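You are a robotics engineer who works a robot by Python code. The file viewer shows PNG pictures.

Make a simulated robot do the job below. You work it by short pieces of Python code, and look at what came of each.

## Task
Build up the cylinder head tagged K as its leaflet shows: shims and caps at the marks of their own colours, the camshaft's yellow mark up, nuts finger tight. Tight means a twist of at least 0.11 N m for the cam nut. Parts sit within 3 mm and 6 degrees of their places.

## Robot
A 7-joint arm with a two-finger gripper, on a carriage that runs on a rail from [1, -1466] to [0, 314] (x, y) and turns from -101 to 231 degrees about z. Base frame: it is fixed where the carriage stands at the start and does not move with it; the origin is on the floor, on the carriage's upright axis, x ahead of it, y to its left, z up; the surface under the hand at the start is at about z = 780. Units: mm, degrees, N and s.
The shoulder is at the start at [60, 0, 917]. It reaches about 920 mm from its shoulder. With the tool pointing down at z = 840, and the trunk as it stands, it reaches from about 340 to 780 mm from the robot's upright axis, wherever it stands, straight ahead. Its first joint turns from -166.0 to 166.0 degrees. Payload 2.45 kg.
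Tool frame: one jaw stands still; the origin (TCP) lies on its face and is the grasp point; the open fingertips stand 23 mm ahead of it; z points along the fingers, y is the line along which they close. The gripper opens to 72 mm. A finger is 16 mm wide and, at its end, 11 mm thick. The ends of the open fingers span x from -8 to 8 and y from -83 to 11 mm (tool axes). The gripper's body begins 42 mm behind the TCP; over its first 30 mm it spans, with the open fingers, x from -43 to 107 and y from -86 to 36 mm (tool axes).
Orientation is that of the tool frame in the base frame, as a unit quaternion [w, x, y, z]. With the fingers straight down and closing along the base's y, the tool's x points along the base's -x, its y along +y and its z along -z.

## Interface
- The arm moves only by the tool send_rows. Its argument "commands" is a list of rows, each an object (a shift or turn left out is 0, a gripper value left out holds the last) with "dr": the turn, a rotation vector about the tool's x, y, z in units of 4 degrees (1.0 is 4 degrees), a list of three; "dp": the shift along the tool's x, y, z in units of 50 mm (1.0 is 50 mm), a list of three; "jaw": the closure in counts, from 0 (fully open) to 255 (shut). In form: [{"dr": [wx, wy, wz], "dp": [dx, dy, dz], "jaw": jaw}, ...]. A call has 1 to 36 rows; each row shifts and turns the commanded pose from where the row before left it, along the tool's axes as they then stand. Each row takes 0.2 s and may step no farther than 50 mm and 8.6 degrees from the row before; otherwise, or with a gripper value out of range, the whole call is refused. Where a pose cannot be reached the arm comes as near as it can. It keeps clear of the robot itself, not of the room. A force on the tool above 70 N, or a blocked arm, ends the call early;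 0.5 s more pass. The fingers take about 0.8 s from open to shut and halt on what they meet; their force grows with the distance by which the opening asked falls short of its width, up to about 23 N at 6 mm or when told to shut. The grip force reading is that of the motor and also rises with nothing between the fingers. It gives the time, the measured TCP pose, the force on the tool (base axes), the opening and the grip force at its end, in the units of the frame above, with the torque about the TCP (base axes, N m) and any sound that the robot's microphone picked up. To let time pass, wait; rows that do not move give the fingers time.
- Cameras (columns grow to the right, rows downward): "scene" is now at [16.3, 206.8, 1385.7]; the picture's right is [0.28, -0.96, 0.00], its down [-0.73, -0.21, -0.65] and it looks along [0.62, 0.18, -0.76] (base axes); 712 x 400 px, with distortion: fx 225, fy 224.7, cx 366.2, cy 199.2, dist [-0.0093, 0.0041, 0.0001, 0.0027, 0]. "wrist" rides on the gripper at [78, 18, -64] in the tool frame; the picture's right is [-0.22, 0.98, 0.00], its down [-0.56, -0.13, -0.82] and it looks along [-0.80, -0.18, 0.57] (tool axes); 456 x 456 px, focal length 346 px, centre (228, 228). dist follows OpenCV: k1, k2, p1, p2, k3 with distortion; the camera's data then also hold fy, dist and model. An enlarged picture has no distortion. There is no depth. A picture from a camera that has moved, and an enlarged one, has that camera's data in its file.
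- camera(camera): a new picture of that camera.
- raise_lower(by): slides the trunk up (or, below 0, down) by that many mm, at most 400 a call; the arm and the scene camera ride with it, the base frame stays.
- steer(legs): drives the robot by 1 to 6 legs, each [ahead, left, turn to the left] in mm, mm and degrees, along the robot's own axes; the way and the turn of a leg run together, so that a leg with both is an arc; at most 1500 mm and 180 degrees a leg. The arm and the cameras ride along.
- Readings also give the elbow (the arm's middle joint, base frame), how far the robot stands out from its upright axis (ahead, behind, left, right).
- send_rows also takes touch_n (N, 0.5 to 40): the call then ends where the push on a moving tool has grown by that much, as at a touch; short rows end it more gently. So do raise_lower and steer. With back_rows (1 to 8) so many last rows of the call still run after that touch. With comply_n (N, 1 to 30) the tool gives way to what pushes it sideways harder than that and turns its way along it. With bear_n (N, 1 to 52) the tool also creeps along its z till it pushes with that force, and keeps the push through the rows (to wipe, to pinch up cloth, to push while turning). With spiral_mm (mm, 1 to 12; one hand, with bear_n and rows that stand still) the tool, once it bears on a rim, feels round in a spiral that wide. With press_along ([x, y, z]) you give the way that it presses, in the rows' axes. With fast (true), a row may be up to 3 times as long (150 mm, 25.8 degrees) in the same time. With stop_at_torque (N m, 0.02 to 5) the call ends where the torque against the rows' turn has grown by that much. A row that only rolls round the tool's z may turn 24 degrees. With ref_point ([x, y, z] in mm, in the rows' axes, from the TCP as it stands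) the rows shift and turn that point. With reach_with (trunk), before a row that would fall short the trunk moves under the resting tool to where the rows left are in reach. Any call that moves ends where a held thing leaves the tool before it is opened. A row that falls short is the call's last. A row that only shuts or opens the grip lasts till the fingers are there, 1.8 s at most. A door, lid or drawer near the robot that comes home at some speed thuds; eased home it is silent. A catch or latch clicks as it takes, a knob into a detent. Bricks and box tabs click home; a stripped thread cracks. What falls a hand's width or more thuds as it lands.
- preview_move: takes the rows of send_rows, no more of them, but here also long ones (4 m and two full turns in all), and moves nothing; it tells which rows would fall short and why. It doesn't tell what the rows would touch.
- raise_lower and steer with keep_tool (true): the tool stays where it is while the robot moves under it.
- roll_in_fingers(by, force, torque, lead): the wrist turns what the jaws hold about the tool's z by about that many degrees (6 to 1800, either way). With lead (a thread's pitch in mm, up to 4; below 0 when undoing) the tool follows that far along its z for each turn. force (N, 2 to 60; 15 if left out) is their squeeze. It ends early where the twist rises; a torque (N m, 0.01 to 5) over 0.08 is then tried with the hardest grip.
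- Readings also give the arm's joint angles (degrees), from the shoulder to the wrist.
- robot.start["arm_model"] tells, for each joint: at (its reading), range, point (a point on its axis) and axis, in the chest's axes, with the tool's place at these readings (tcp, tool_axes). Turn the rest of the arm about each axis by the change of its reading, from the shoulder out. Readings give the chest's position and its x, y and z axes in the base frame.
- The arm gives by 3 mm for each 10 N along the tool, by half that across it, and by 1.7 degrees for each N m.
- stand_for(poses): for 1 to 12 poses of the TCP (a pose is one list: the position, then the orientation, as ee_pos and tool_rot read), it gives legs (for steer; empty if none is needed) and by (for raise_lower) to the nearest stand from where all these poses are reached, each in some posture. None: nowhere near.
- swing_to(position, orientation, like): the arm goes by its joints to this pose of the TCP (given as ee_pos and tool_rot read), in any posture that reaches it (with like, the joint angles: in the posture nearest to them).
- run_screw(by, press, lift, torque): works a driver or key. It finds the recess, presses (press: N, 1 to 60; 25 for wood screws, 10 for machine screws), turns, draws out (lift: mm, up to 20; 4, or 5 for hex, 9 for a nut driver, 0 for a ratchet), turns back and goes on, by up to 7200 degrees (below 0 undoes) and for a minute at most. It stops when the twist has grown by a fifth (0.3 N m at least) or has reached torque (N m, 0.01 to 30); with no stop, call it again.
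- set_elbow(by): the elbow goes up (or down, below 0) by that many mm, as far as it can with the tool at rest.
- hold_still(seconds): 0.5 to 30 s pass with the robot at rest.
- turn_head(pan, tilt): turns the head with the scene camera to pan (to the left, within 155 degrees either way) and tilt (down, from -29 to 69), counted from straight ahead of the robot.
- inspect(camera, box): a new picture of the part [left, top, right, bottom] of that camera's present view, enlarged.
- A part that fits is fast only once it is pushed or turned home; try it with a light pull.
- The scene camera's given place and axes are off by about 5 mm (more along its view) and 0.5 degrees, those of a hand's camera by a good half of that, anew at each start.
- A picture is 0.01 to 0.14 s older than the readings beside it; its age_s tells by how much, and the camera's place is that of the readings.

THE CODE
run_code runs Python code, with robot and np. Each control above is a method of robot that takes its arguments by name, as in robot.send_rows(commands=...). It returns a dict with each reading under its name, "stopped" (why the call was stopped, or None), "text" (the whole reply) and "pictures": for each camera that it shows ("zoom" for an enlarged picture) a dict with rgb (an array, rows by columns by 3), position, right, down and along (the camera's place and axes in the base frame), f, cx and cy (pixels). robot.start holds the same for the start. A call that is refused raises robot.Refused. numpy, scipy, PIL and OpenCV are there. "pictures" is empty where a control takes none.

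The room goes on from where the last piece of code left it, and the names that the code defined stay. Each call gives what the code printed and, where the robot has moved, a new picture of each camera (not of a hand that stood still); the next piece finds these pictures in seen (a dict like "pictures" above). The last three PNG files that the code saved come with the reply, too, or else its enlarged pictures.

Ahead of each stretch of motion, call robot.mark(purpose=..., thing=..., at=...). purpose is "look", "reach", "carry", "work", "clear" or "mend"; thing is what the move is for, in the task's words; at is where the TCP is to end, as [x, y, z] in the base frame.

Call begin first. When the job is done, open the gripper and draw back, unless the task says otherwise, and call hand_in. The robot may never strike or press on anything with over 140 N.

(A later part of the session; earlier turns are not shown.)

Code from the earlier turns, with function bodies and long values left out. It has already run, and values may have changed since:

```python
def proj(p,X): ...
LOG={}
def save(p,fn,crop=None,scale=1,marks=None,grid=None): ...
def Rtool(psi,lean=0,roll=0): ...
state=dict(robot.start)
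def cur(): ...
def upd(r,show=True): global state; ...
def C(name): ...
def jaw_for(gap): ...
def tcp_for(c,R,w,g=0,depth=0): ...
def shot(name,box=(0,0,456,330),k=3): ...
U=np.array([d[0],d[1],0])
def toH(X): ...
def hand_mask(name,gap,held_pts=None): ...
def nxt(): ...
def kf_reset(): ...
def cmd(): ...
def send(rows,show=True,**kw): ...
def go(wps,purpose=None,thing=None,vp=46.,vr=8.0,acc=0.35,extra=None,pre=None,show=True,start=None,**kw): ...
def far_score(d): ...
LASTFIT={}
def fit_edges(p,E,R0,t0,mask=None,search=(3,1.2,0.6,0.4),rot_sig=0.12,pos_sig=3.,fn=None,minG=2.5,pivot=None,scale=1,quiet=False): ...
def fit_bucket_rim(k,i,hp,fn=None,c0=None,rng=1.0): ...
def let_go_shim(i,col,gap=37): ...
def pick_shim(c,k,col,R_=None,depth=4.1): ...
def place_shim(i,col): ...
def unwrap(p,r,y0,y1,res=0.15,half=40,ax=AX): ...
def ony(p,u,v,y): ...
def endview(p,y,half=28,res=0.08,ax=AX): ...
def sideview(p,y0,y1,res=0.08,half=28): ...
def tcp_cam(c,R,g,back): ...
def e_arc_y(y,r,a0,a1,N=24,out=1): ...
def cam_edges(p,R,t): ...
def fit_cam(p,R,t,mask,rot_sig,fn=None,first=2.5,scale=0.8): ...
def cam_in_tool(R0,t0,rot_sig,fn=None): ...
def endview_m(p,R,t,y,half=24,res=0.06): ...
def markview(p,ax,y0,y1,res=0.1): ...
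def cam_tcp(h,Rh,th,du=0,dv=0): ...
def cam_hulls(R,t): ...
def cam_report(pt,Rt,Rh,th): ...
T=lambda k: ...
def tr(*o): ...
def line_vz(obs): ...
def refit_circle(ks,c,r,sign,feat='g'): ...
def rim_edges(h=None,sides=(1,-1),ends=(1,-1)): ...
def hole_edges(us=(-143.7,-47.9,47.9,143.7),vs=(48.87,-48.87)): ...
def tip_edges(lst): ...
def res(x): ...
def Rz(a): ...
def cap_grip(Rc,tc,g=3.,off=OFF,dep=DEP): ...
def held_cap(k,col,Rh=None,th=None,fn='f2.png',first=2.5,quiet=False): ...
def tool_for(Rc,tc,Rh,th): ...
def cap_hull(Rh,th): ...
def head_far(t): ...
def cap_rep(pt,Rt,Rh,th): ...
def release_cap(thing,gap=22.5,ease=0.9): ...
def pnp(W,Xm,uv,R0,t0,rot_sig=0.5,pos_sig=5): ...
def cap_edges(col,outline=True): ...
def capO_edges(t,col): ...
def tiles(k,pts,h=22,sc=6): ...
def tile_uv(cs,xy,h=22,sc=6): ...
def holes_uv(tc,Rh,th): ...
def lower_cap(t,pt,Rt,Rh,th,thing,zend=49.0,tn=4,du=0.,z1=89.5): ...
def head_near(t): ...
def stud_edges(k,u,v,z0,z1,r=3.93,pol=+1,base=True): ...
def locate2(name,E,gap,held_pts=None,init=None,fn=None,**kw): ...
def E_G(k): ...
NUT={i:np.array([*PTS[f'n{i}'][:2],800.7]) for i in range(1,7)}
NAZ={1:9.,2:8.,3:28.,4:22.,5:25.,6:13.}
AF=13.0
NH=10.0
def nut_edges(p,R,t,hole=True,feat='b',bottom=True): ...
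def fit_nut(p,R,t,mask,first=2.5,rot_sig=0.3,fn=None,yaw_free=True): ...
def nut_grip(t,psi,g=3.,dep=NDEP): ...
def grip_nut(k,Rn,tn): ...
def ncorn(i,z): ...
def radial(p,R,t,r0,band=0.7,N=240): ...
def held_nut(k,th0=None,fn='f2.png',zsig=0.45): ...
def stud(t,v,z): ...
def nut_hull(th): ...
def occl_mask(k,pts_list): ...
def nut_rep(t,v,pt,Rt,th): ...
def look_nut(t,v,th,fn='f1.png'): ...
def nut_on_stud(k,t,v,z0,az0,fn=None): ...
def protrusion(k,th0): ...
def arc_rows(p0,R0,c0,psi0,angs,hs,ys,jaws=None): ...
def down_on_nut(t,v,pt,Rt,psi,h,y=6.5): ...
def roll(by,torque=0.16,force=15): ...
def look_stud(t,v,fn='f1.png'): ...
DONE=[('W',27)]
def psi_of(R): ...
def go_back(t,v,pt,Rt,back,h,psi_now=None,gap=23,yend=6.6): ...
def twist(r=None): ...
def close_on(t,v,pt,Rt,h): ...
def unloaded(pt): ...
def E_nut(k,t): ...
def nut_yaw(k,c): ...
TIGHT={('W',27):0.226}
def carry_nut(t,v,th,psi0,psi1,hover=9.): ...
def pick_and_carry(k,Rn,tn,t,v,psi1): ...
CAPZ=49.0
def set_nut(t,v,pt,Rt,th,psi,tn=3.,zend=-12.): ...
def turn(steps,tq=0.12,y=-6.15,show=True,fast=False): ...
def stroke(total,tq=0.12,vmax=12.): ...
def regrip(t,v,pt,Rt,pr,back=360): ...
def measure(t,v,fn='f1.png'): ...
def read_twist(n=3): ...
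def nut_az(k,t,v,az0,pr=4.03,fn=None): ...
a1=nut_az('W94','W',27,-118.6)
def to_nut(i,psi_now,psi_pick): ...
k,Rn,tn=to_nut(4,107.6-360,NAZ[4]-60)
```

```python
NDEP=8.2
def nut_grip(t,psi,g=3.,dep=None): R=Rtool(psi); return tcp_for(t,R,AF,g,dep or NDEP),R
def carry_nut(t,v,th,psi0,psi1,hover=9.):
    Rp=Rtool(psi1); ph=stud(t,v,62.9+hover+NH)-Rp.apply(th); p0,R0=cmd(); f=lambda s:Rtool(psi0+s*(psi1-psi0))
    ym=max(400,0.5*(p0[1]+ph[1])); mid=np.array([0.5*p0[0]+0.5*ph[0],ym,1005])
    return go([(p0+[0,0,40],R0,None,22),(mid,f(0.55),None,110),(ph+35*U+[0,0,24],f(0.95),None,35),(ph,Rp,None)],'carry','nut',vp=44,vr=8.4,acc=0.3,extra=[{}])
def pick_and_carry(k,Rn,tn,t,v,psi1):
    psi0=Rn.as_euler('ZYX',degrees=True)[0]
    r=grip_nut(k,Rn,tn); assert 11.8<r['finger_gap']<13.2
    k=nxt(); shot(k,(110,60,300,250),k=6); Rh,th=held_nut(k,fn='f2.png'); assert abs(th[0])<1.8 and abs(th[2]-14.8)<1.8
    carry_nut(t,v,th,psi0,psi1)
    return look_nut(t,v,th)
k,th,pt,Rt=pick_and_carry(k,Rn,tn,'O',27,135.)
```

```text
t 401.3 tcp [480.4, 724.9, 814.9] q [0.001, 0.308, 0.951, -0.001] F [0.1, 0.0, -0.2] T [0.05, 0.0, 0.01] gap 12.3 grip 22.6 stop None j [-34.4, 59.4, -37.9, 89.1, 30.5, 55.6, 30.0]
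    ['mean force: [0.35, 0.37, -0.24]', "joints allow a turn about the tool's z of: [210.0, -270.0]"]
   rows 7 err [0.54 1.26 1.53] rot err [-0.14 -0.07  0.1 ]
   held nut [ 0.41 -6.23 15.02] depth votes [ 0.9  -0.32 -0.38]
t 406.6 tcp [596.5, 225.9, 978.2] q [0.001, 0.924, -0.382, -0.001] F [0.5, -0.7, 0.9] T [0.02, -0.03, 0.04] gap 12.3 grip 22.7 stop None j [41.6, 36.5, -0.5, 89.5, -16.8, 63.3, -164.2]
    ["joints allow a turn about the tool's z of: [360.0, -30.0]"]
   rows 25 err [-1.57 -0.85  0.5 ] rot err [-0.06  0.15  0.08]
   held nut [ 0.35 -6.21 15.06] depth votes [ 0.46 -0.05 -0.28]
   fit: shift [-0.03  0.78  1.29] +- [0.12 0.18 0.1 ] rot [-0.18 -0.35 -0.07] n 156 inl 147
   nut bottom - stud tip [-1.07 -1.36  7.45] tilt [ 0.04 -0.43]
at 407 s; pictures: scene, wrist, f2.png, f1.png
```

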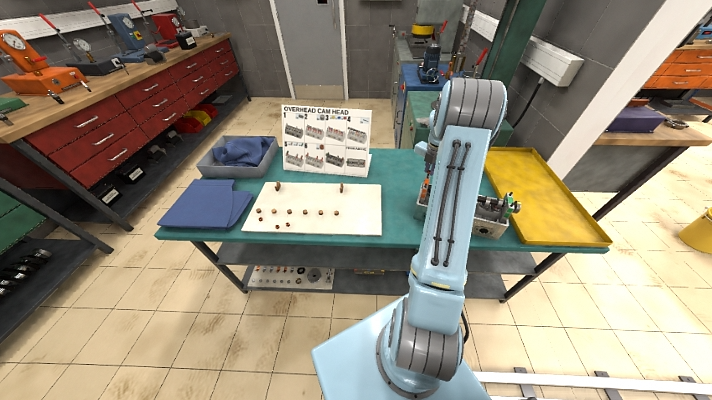

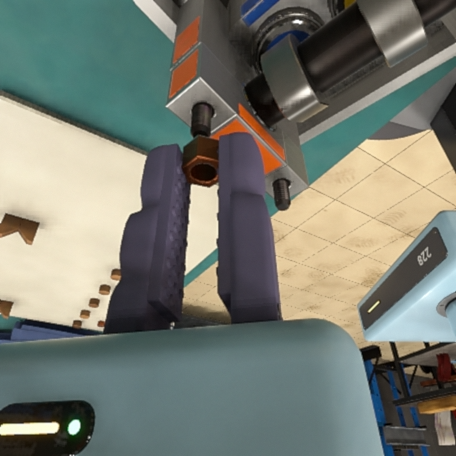

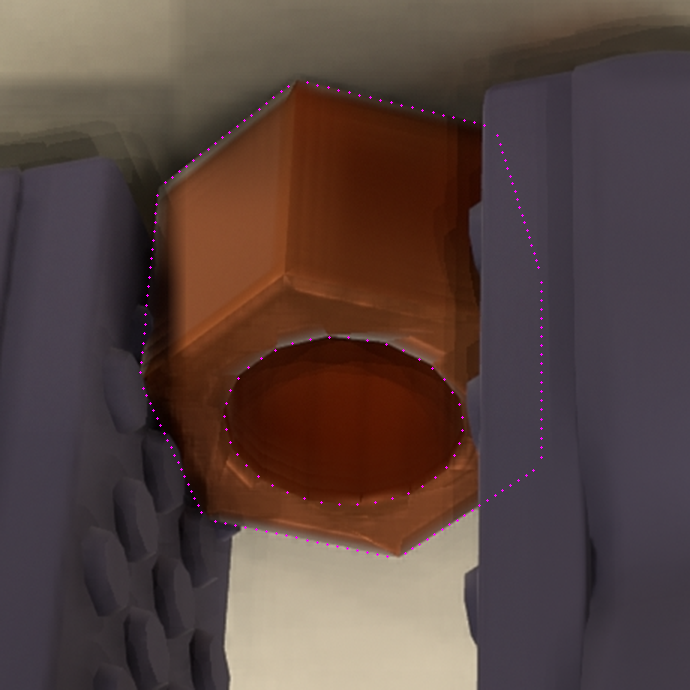

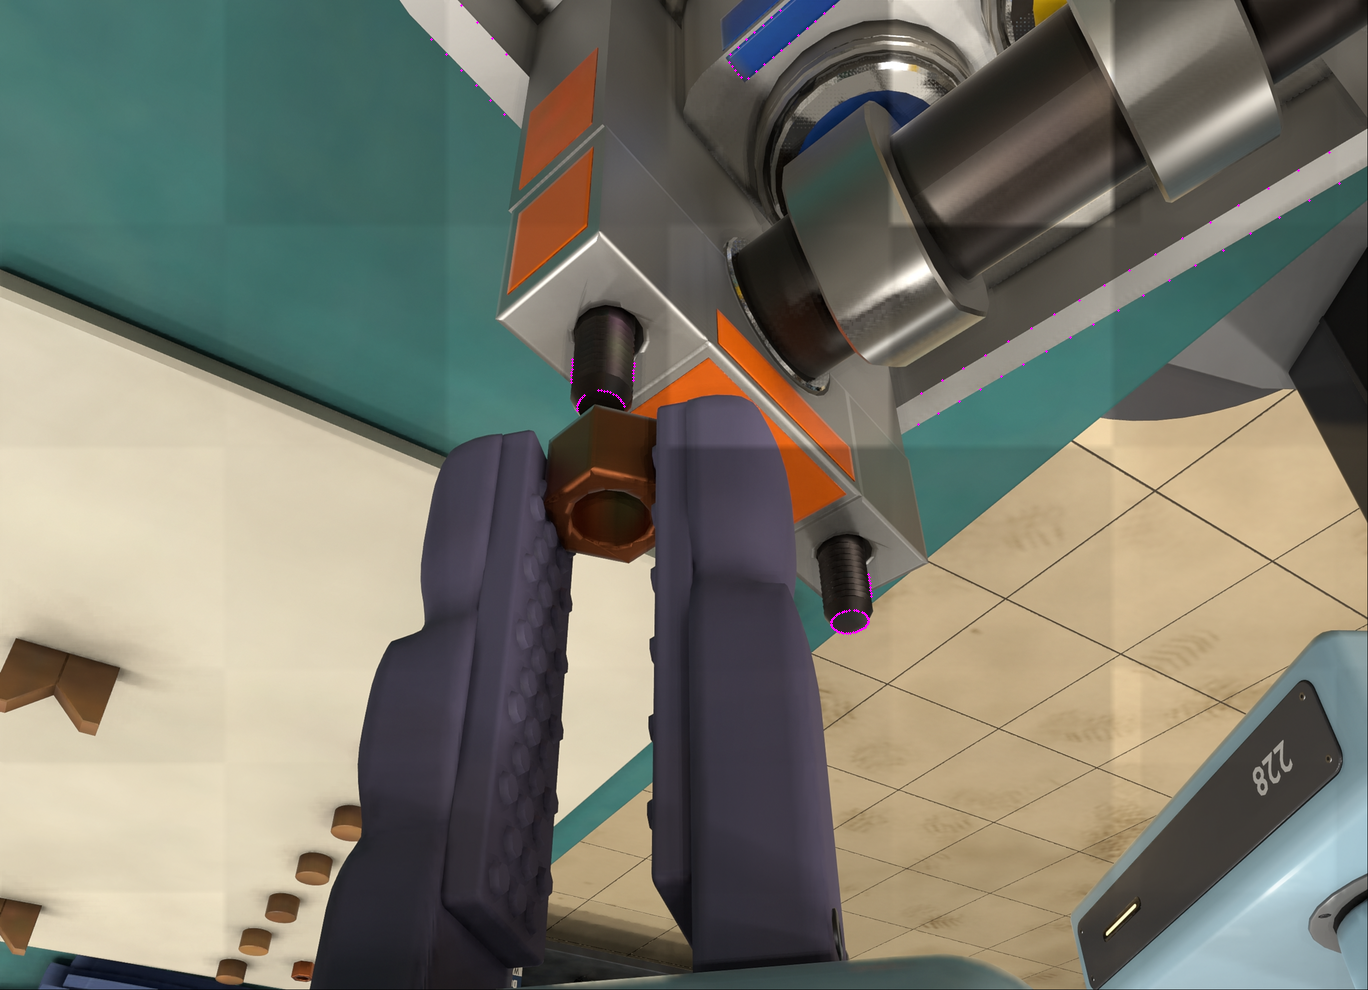

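```python
r=set_nut('O',27,pt,Rt,th,135.)
DONE.append(('O',27))
k,pt,Rt=look_stud('O',27); print('nut bottom - tip %.2f'%(toH(pt+Rt.apply(th+[0,0,NH]))[2]-62.9)); pr=protrusion(k,th)
```

```text
t 408.2 tcp [598.9, 227.4, 966.0] q [-0.002, 0.924, -0.382, 0.003] F [-1.1, 1.1, 0.9] T [0.0, 0.0, 0.0] gap 12.3 grip 23.4 stop stopped in row 5: the force on the tool changed by as much as was asked; the commanded pose now lies on the row's line, as far along as the tool got j [41.7, 37.3, -0.3, 90.0, -16.2, 61.2, -163.4]
    ["joints allow a turn about the tool's z of: [360.0, -30.0]", "stopped in row 5: the force on the tool changed by as much as was asked; the commanded pose now lies on the row's line, as far along as the tool got"]
   fit: shift [0.94 2.5  1.59] +- [0.2  0.44 0.13] rot [-0.36 -0.25  0.14] n 149 inl 129
W106 stud axis in tool [-0.19 -6.19  0.04] tips over cap 12.95 psi [ 134.8     0.17 -179.64]
nut bottom - tip -2.25
   protrusion 1.93 side 0.29 q 0.58 nut [ 0.32 -6.22 15.06]
at 408 s; pictures: scene, wrist, f1.png
```

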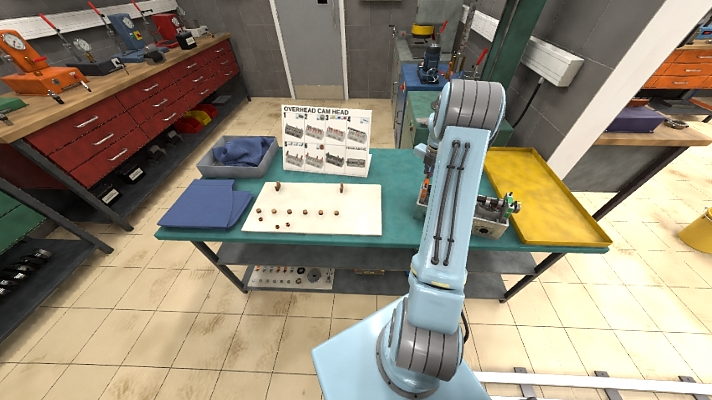

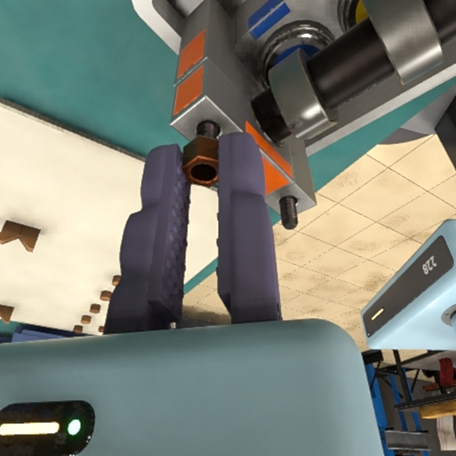

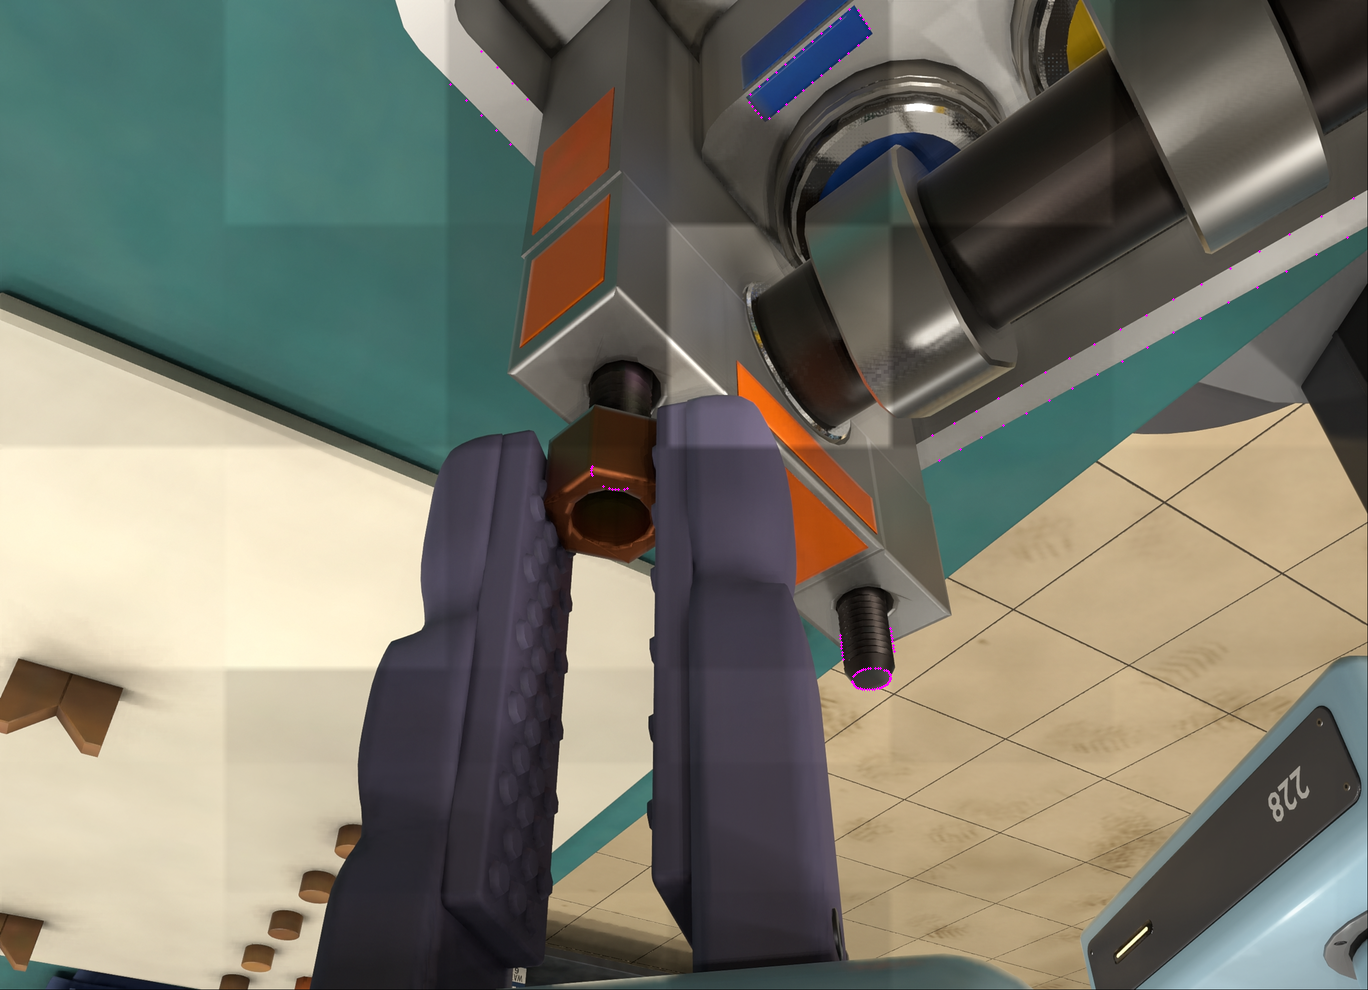

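```python
def go_on_nut(t,v,pt,Rt,th,shift=None,tn=4.):
    z=toH(pt+Rt.apply(th+[0,0,NH]))[2]-62.9; ax=Rt.inv().apply(stud(t,v,toH(pt)[2])-pt)
    s=np.array([ax[0]-th[0],ax[1]-th[1],0]) if shift is None else np.array(shift); rows=[{'dp':(s/50).tolist()}]
    while z>-12+1e-6:
        dz=min(2.0 if z>-7.5 else 1.1,z+12); rows.append({'dp':[0,0,dz/50]}); z-=dz
    robot.mark(purpose='carry',thing='nut',at=[round(float(x),1) for x in stud(t,v,62.9-10.3+NH)-Rt.apply(th)])
    return send(rows,touch_n=tn)
def check_set(t,v,th):
    k,pt,Rt=look_stud(t,v); z=toH(pt+Rt.apply(th+[0,0,NH]))[2]-62.9; print('   nut bottom - tip %.2f'%z); pr=protrusion(k,th) if z<-9 else None
    return k,pt,Rt,pr
r=go_on_nut('O',27,pt,Rt,th)
k,pt,Rt,pr=check_set('O',27,th)
```

```text
t 410.3 tcp [598.0, 226.2, 957.8] q [-0.001, 0.924, -0.383, 0.002] F [-0.2, -0.8, 0.9] T [0.0, 0.07, 0.0] gap 12.3 grip 22.6 stop stopped in row 8: the force on the tool changed by as much as was asked; the commanded pose now lies on the row's line, as far along as the tool got j [43.9, 37.9, 3.2, 90.6, -18.6, 60.1, -160.8]
    ["joints allow a turn about the tool's z of: [360.0, -40.0]", "stopped in row 8: the force on the tool changed by as much as was asked; the commanded pose now lies on the row's line, as far along as the tool got"]
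   fit: shift [0.9  1.38 0.78] +- [0.16 0.22 0.08] rot [-0.11 -0.26 -0.16] n 161 inl 146
W107 stud axis in tool [ 0.96 -6.04  0.  ] tips over cap 4.47 psi [ 135.07    0.1  -179.97]
   nut bottom - tip -10.77
   protrusion 0.24 side 0.02 q 0.91 nut [ 0.47 -6.17 15.06]
at 410 s; pictures: scene, wrist, f1.png
```

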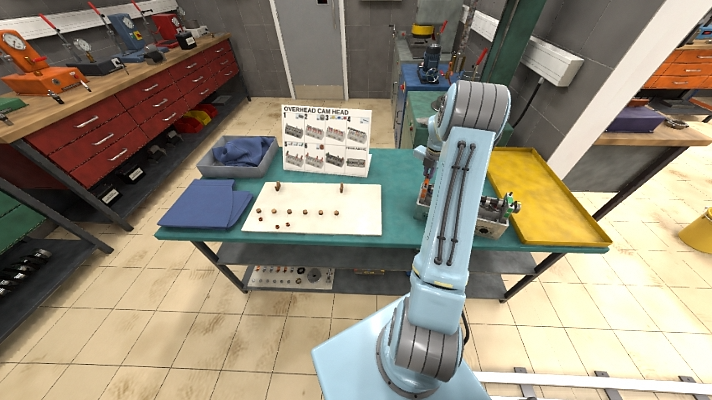

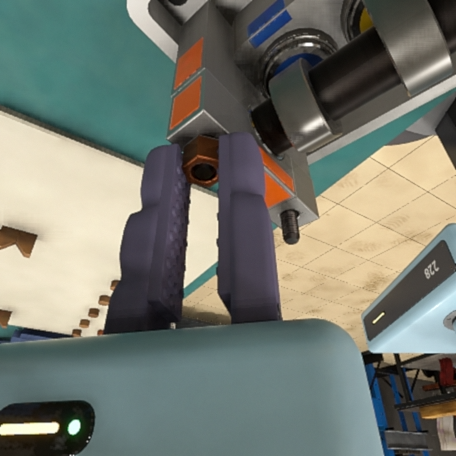

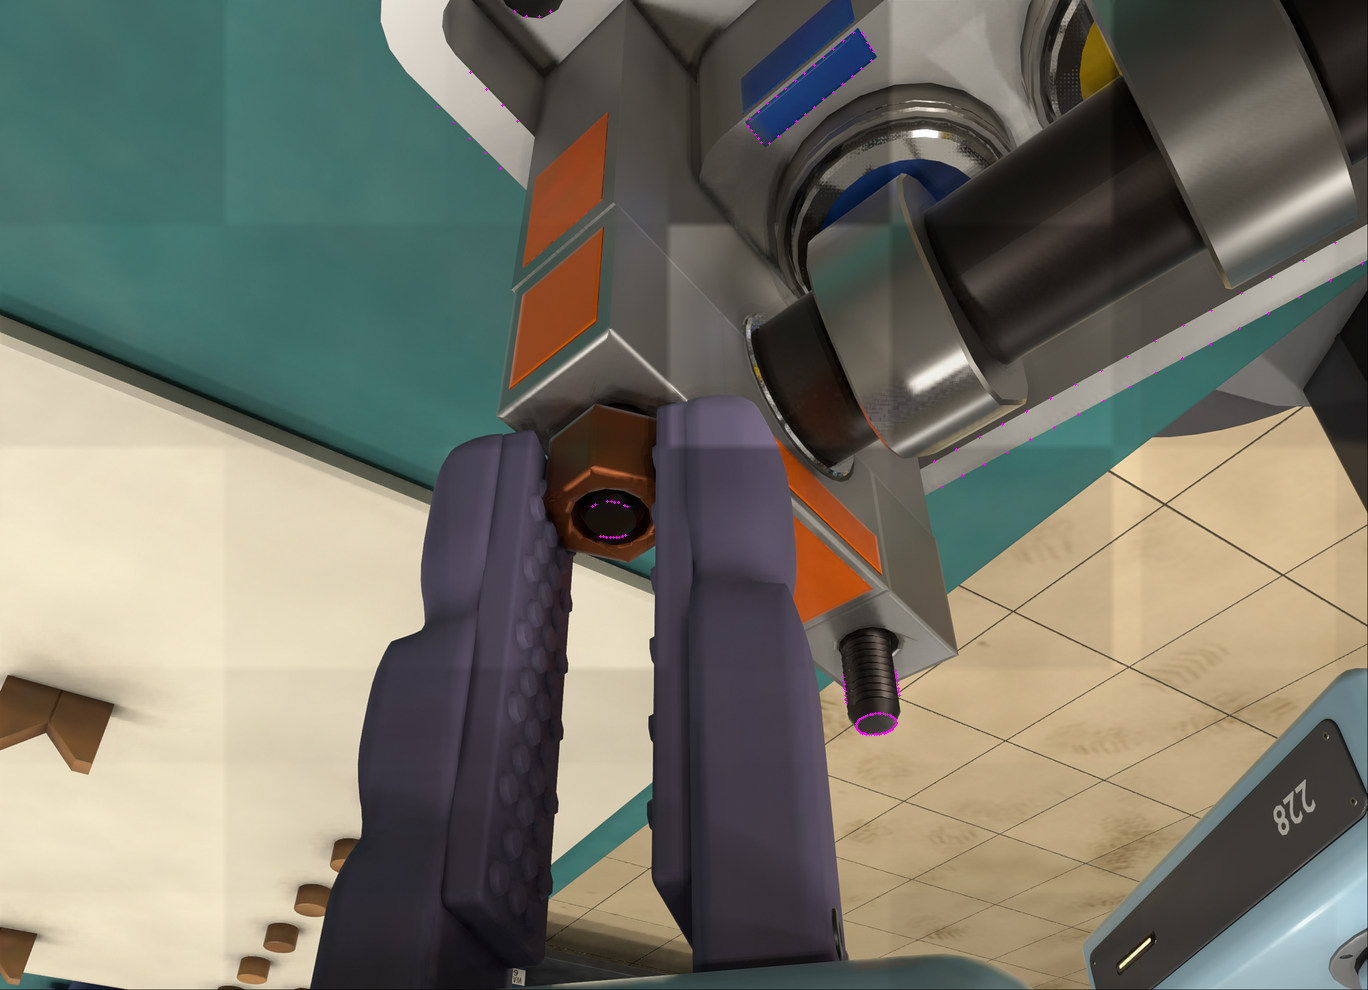

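```python
def turn(steps,tq=0.12,y=-6.15,x=0.,show=True,fast=False):
    rows=[{'dr':[0,0,a/4],'dp':[0,0,1.25*a/360/50]} if a else {} for a in steps]; R0=cur()[1]
    kw={'fast':True} if fast else {}
    r=upd(robot.send_rows(commands=rows,ref_point=[x,y,0],stop_at_torque=tq,**kw),show); kf_reset()
    print('   twist %.3f'%twist(),'psi %.1f -> %.1f'%(psi_of(R0),psi_of(cur()[1])),'elbow',r['elbow']); return r
def stroke(total,tq=0.13,vmax=12.,x=0.):
    n=int(np.ceil((total-24)/vmax)); return turn([4,8]+[(total-24)/n]*n+[8,4],tq=tq,fast=True,x=x)
def two_turns(t,v,x=0.):
    robot.mark(purpose='work',thing='nut',at=[round(float(q),1) for q in stud(t,v,CAPZ+24.7)])
    for i in range(2):
        r=stroke(360,x=x if i==0 else 0.); assert not r['stopped']
        k,pt,Rt,pr=measure(t,v); assert abs(pr-(1.5+1.25*i))<0.4,pr
        regrip(t,v,pt,Rt,1.5+1.25*i)
two_turns('O',27,x=0.45)
```

```text
t 417.5 tcp [598.9, 227.4, 958.1] q [0.003, 0.923, -0.386, 0.002] F [-6.6, -0.7, -4.7] T [0.03, 0.06, 0.02] gap 12.1 grip 23.3 stop None j [1.1, 74.7, -91.3, 90.4, 38.6, 110.7, 127.8]
    ["joints allow a turn about the tool's z of: [80.0, -360.0]"]
   twist -0.006 psi 135.0 -> 134.6 elbow [412.5, 498.8, 1123.3]
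   fit: shift [0.31 1.   1.9 ] +- [0.16 0.21 0.08] rot [-0.09 -0.28 -0.13] n 158 inl 140
W108 stud axis in tool [ 0.9  -5.91 -0.04] tips over cap 3.49 psi [134.69  -0.01 179.66]
   protrusion 1.54 side 0.02 q 0.69 nut [ 1.05 -5.89 14.6 ]
t 423.2 tcp [598.3, 225.6, 957.6] q [-0.001, 0.924, -0.382, 0.004] F [-0.8, -0.3, 0.8] T [0.01, -0.01, 0.02] gap 23.3 grip 0.0 stop None j [44.4, 38.1, 3.8, 90.7, -19.0, 59.5, -160.2]
    ["joints allow a turn about the tool's z of: [360.0, -40.0]"]
   elbow [325.2, 273.5, 1307.5]
   fit: shift [-1.48  0.42  1.32] +- [0.13 0.19 0.08] rot [-0.08 -0.31 -0.04] n 173 inl 154
W109 stud axis in tool [ 0.06 -6.45  0.01] tips over cap 2.11 psi [ 135.06   -0.06 -179.92]
t 424.1 tcp [598.5, 225.9, 957.6] q [-0.001, 0.924, -0.382, 0.004] F [1.0, 0.3, -0.3] T [0.0, -0.02, -0.03] gap 12.6 grip 23.0 stop None j [44.4, 38.1, 3.8, 90.7, -19.0, 59.6, -160.2]
    ["joints allow a turn about the tool's z of: [360.0, -40.0]"]
t 430.8 tcp [597.4, 226.8, 955.8] q [-0.001, 0.923, -0.384, 0.004] F [4.0, -0.1, -1.0] T [-0.06, -0.04, -0.02] gap 12.6 grip 23.2 stop None j [1.2, 74.0, -90.4, 90.8, 39.2, 109.4, 128.1]
    ["joints allow a turn about the tool's z of: [80.0, -360.0]"]
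   twist -0.002 psi 135.1 -> 134.8 elbow [412.2, 495.0, 1126.5]
   fit: shift [-0.17  0.66  0.42] +- [0.17 0.23 0.08] rot [-0.13 -0.22 -0.2 ] n 155 inl 137
W110 stud axis in tool [ 0.16 -6.18  0.02] tips over cap 1.24 psi [ 135.04   -0.07 -179.8 ]
   protrusion 2.80 side 0.01 q 0.77 nut [-0.59 -6.29 14.6 ]
t 435.9 tcp [599.2, 224.6, 958.1] q [-0.003, 0.923, -0.384, 0.003] F [-0.7, 0.6, 0.1] T [-0.02, 0.05, -0.02] gap 23.1 grip 0.0 stop None j [46.1, 38.0, 6.2, 90.4, -20.8, 60.1, -159.1]
    ["joints allow a turn about the tool's z of: [360.0, -30.0]"]
   elbow [324.9, 268.4, 1308.2]
   fit: shift [0.21 0.   1.36] +- [0.12 0.18 0.08] rot [-0.01 -0.25 -0.14] n 178 inl 162
W111 stud axis in tool [-0.78 -6.88  0.03] tips over cap 4.03 psi [ 135.02    0.02 -179.79]
t 436.5 tcp [598.4, 226.2, 957.7] q [-0.002, 0.923, -0.384, 0.004] F [0.8, -1.0, 3.4] T [-0.04, 0.04, -0.04] gap 12.6 grip 22.5 stop None j [46.0, 38.1, 6.2, 90.5, -20.7, 59.9, -158.9]
    ["joints allow a turn about the tool's z of: [360.0, -40.0]"]
at 437 s; pictures: scene, wrist, f1.png
```

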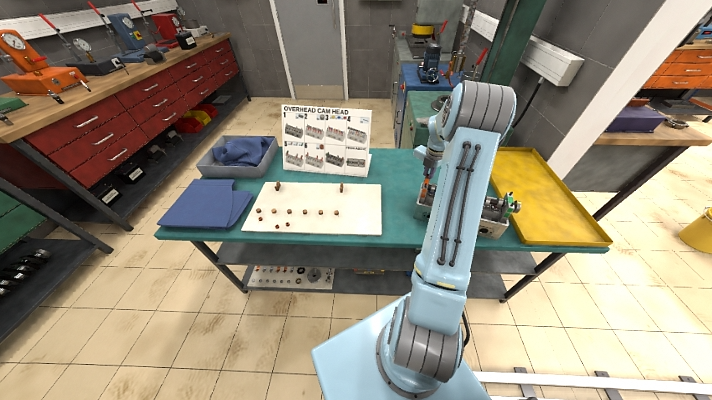

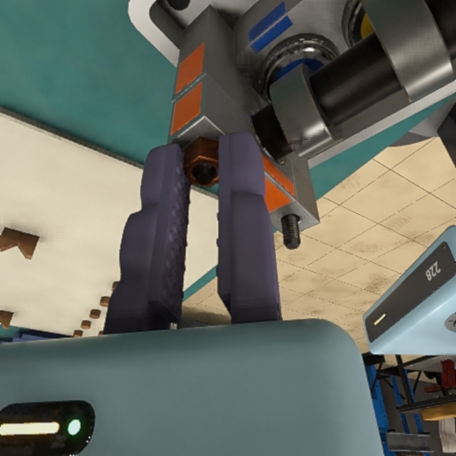

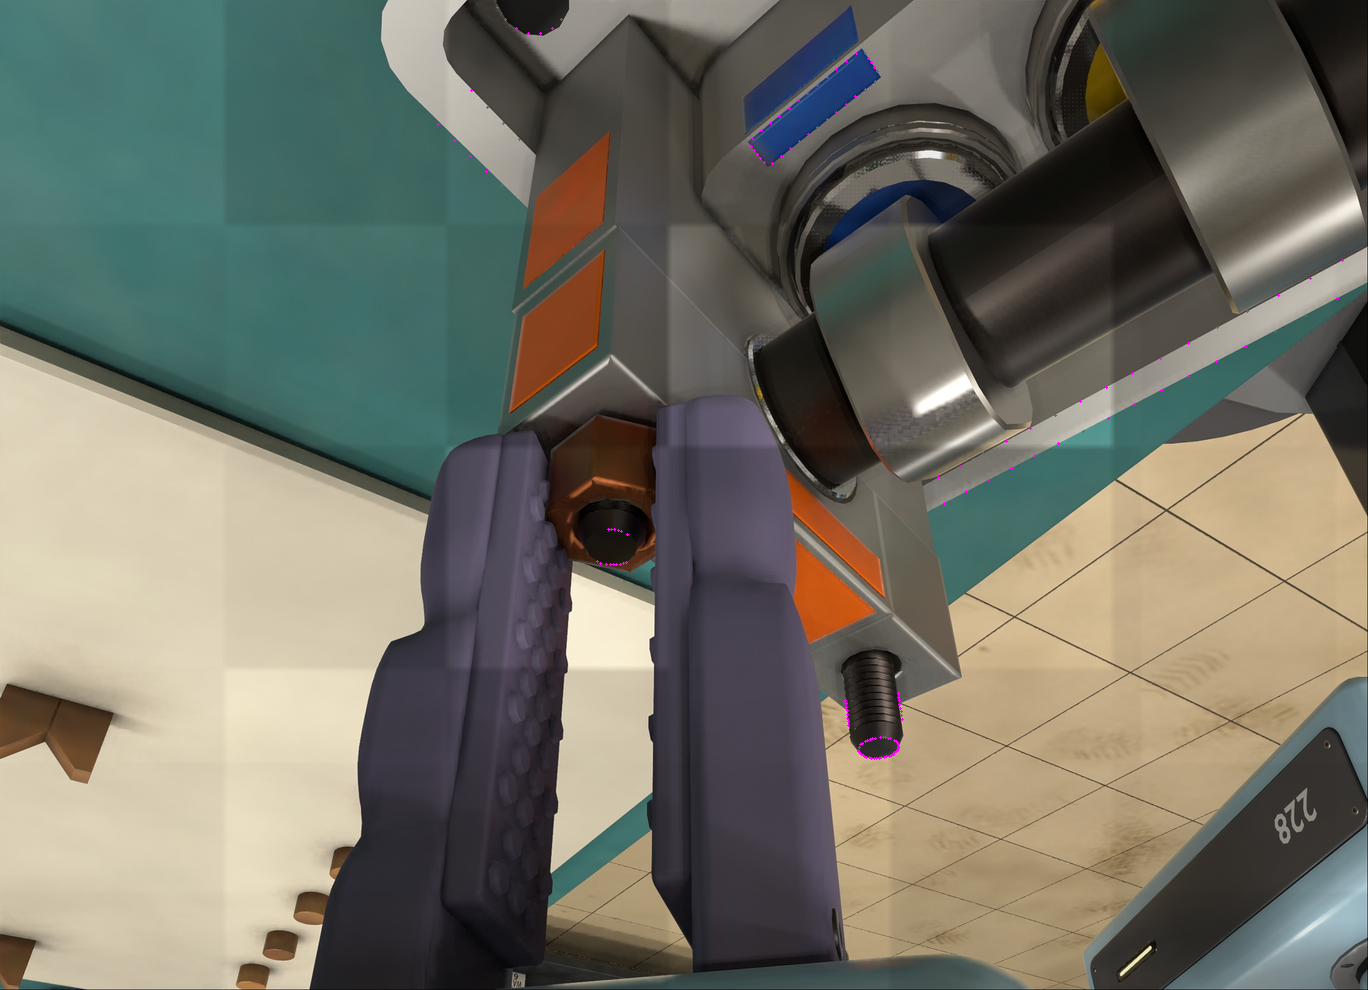

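```python
def regrip(t,v,pt,Rt,pr,back=360):
    h=3.18-pr
    go_back(t,v,0.5*(pt+unloaded(pt)),Rt,back,h)
    k,pt,Rt=look_stud(t,v,fn=None)
    ax=Rt.inv().apply(stud(t,v,toH(pt)[2])-pt); assert abs(ax[0])<2 and abs(ax[1]+6.6)<2,ax
    close_on(t,v,unloaded(pt),Rt,h); assert 11.8<state['finger_gap']<13.2
def last_turn(t,v):
    r=stroke(355,tq=0.13)
    if not r['stopped']: r=turn([4,4,3.5,3,2.5,2.5,2.5,2],tq=0.34)
    k=nxt(); shot(k,(110,60,300,250),k=6); pr=protrusion(k,[0.1,-6.1,14.6]); nut_yaw(k,[0.1,-6.1,14.6]); save(LOG[k],'f1.png',crop=(330,380,780,830),scale=1.6)
    TIGHT[(t,v)]=twist()
last_turn('O',27)
```

```text
t 443.4 tcp [599.2, 224.6, 956.1] q [0.0, 0.939, -0.343, 0.003] F [-0.1, -1.9, 0.2] T [0.03, 0.04, 0.01] gap 12.6 grip 22.6 stop None j [1.4, 72.5, -88.4, 90.3, 38.7, 106.9, 125.0]
    ["joints allow a turn about the tool's z of: [90.0, -360.0]"]
   twist 0.017 psi 134.8 -> 139.9 elbow [409.9, 491.2, 1134.8]
t 446.0 tcp [597.0, 228.8, 956.8] q [-0.002, 0.85, -0.526, 0.001] F [0.2, -2.7, -0.4] T [-0.07, 0.0, 0.23] gap 12.6 grip 23.1 stop None j [1.2, 76.9, -93.8, 91.0, 39.3, 114.4, 143.0]
    ["joints allow a turn about the tool's z of: [60.0, -360.0]"]
   twist 0.246 psi 139.9 -> 116.5 elbow [414.7, 498.4, 1108.4]
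   protrusion 3.86 side 0.14 q 0.81 nut [ 0.83 -5.75 14.6 ]
   nut yaw in hand 4.39 [ 0.2  -5.85 14.78]
at 446 s; pictures: scene, wrist, f1.png
```

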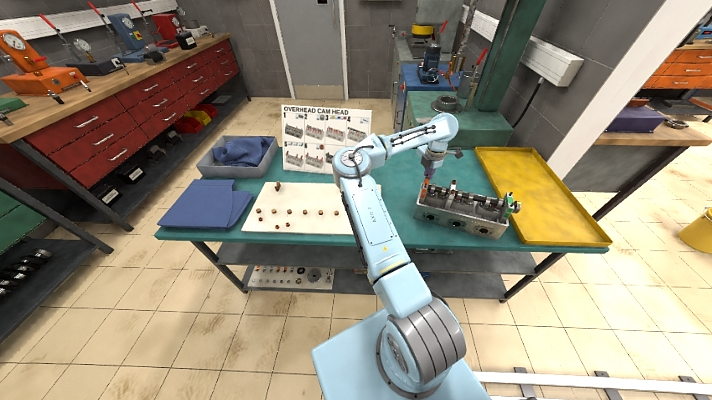

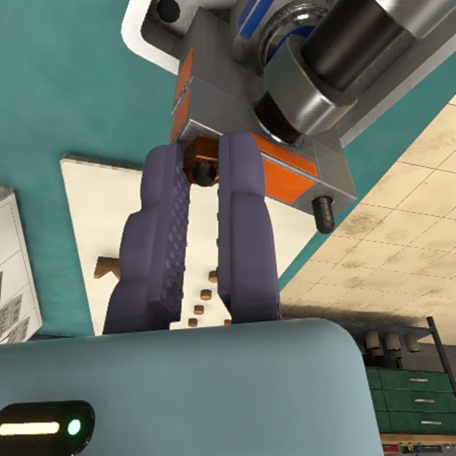

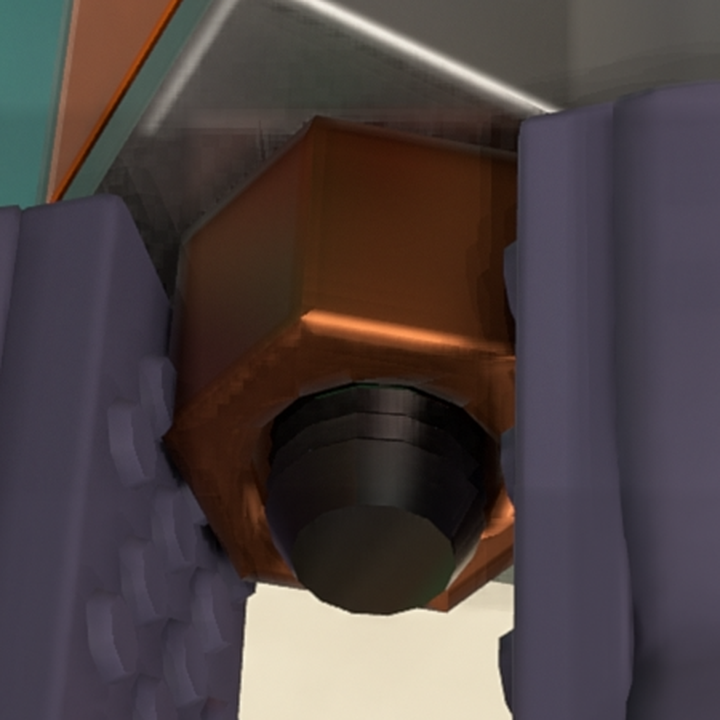

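```python
k,Rn,tn=to_nut(3,116.5-360,NAZ[3]-60)
```

```text
t 453.0 tcp [473.0, 772.1, 839.6] q [0.002, 0.278, 0.961, -0.002] F [0.6, 0.2, -0.9] T [0.02, 0.02, 0.05] gap 20.4 grip 0.0 stop None j [-40.5, 62.5, -45.8, 81.9, 30.8, 66.6, 27.1]
    ["joints allow a turn about the tool's z of: [200.0, -260.0]"]
   rows 28 err [ 5.37  1.04 -2.9 ] rot err [-0.28 -0.16 -0.27]
   fit: shift [-0.01  0.01  0.02] +- [0.07 0.1  0.15] rot [0.06 0.01 0.05] n 187 inl 154
W113 [461.26 764.13 800.9 ] [-30.09   0.11   0.14]
at 453 s; pictures: scene, wrist, f1.png
```

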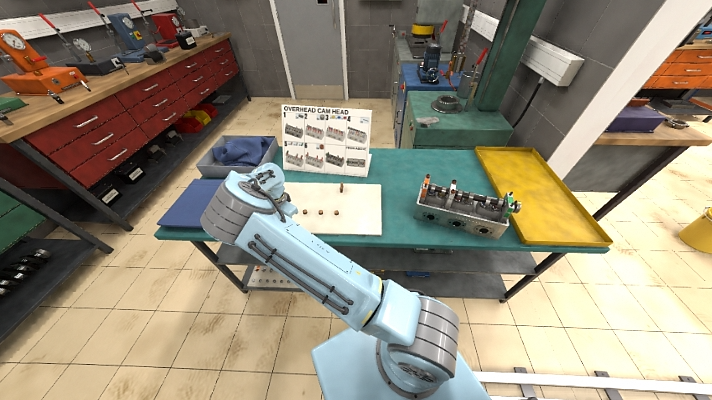

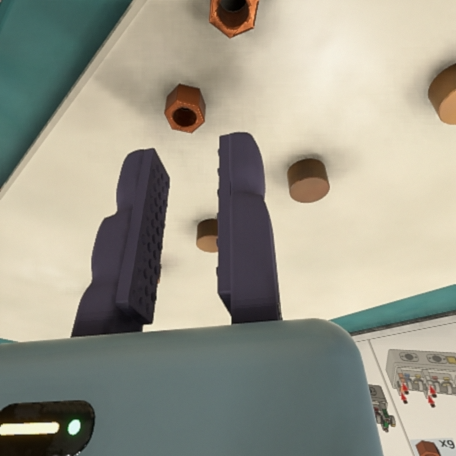

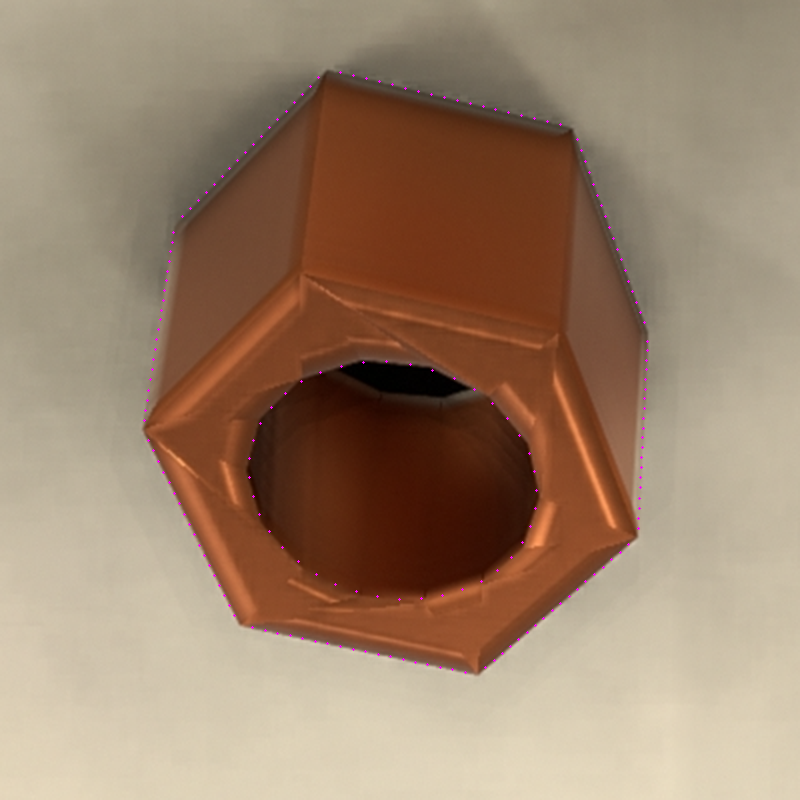

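```python
k,th,pt,Rt=pick_and_carry(k,Rn,tn,'O',-27,135.)
```

```text
t 455.1 tcp [465.3, 769.5, 815.4] q [0.0, 0.261, 0.965, 0.001] F [0.0, -0.4, -0.1] T [-0.02, -0.01, -0.03] gap 12.3 grip 22.7 stop None j [-40.4, 63.5, -43.8, 83.9, 33.6, 62.5, 25.0]
    ['mean force: [0.06, -0.27, -0.2]', "joints allow a turn about the tool's z of: [200.0, -260.0]"]
   rows 7 err [ 0.53 -0.69 -0.3 ] rot err [ 0.11 -0.03 -0.18]
   held nut [ 0.67 -6.26 14.96] depth votes [ 0.99 -0.24 -0.51]
t 460.5 tcp [545.7, 242.1, 977.8] q [-0.001, 0.924, -0.383, -0.001] F [0.6, 0.1, 0.7] T [0.01, 0.0, -0.04] gap 12.3 grip 23.3 stop None j [36.8, 30.2, -6.4, 101.6, -10.6, 56.6, -165.1]
    ["joints allow a turn about the tool's z of: [360.0, -40.0]"]
   rows 25 err [-0.58 -0.77  0.15] rot err [ 0.15  0.06 -0.03]
   held nut [ 0.68 -6.17 14.9 ] depth votes [ 0.03  0.1  -0.1 ]
   fit: shift [ 0.4   0.09 -0.45] +- [0.16 0.14 0.18] rot [-0.05 -0.09 -0.01] n 95 inl 92
   nut bottom - stud tip [-1.05  0.34  8.97] tilt [ 0.22 -0.18]
at 461 s; pictures: scene, wrist, f2.png, f1.png
```

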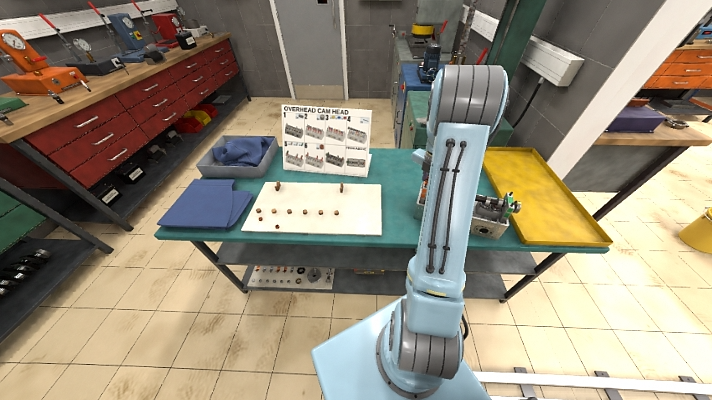

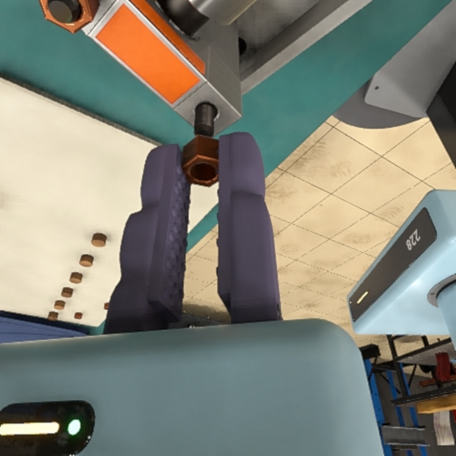

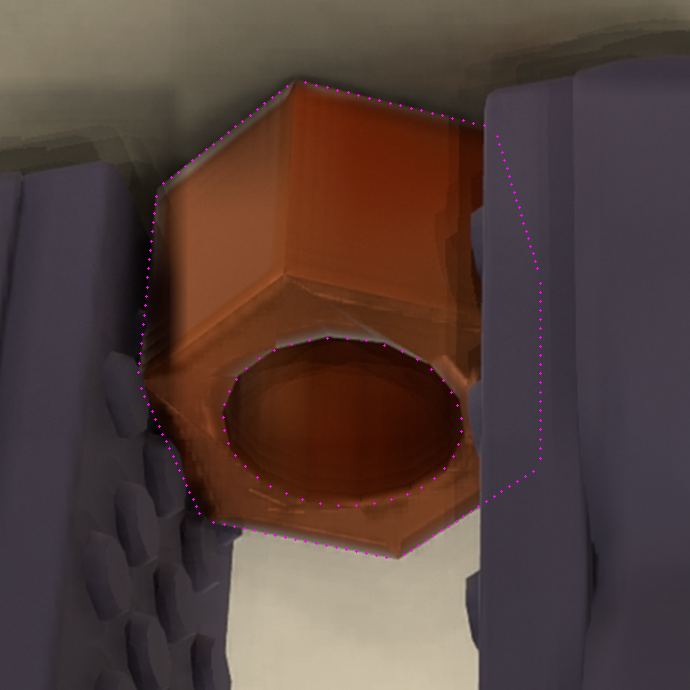

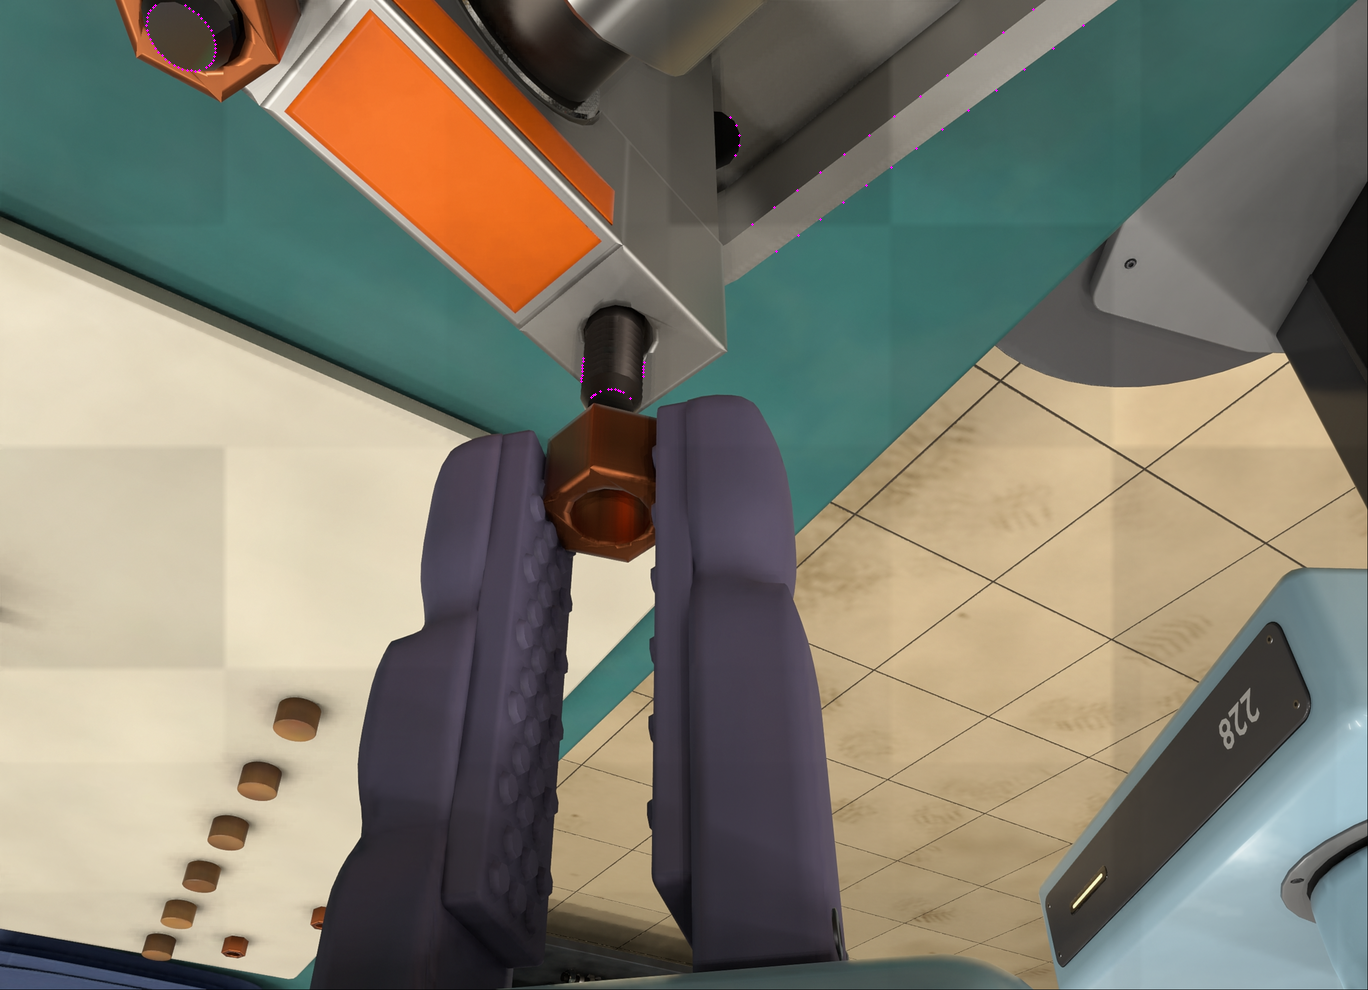

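```python
def shrink(t,v,pt,Rt,th,g=0.85):
    e=pt+Rt.apply(th+[0,0,NH])-stud(t,v,62.9); e[2]=0; return pt-(1-g)*e
r=set_nut('O',-27,shrink('O',-27,pt,Rt,th),Rt,th,135.,tn=4.)
DONE.append(('O',-27))
k,pt,Rt,pr=check_set('O',-27,th)
```

```text
t 462.9 tcp [546.2, 244.1, 957.9] q [0.002, 0.924, -0.383, 0.003] F [3.2, -1.3, 0.0] T [-0.01, -0.07, -0.03] gap 12.3 grip 22.8 stop stopped in row 10: the force on the tool changed by as much as was asked; the commanded pose now lies on the row's line, as far along as the tool got j [39.3, 31.4, -2.5, 103.0, -12.6, 52.9, -161.1]
    ["joints allow a turn about the tool's z of: [360.0, -40.0]", "stopped in row 10: the force on the tool changed by as much as was asked; the commanded pose now lies on the row's line, as far along as the tool got"]
   fit: shift [-0.69  1.76  0.29] +- [0.13 0.16 0.14] rot [-0.11 -0.23  0.01] n 97 inl 96
W116 stud axis in tool [ 1.03 -5.98 -0.02] tips over cap 4.94 psi [134.91  -0.15 179.81]
   nut bottom - tip -10.15
   protrusion 0.26 side 0.04 q 0.87 nut [ 1.06 -6.11 14.9 ]
at 463 s; pictures: scene, wrist, f1.png
```

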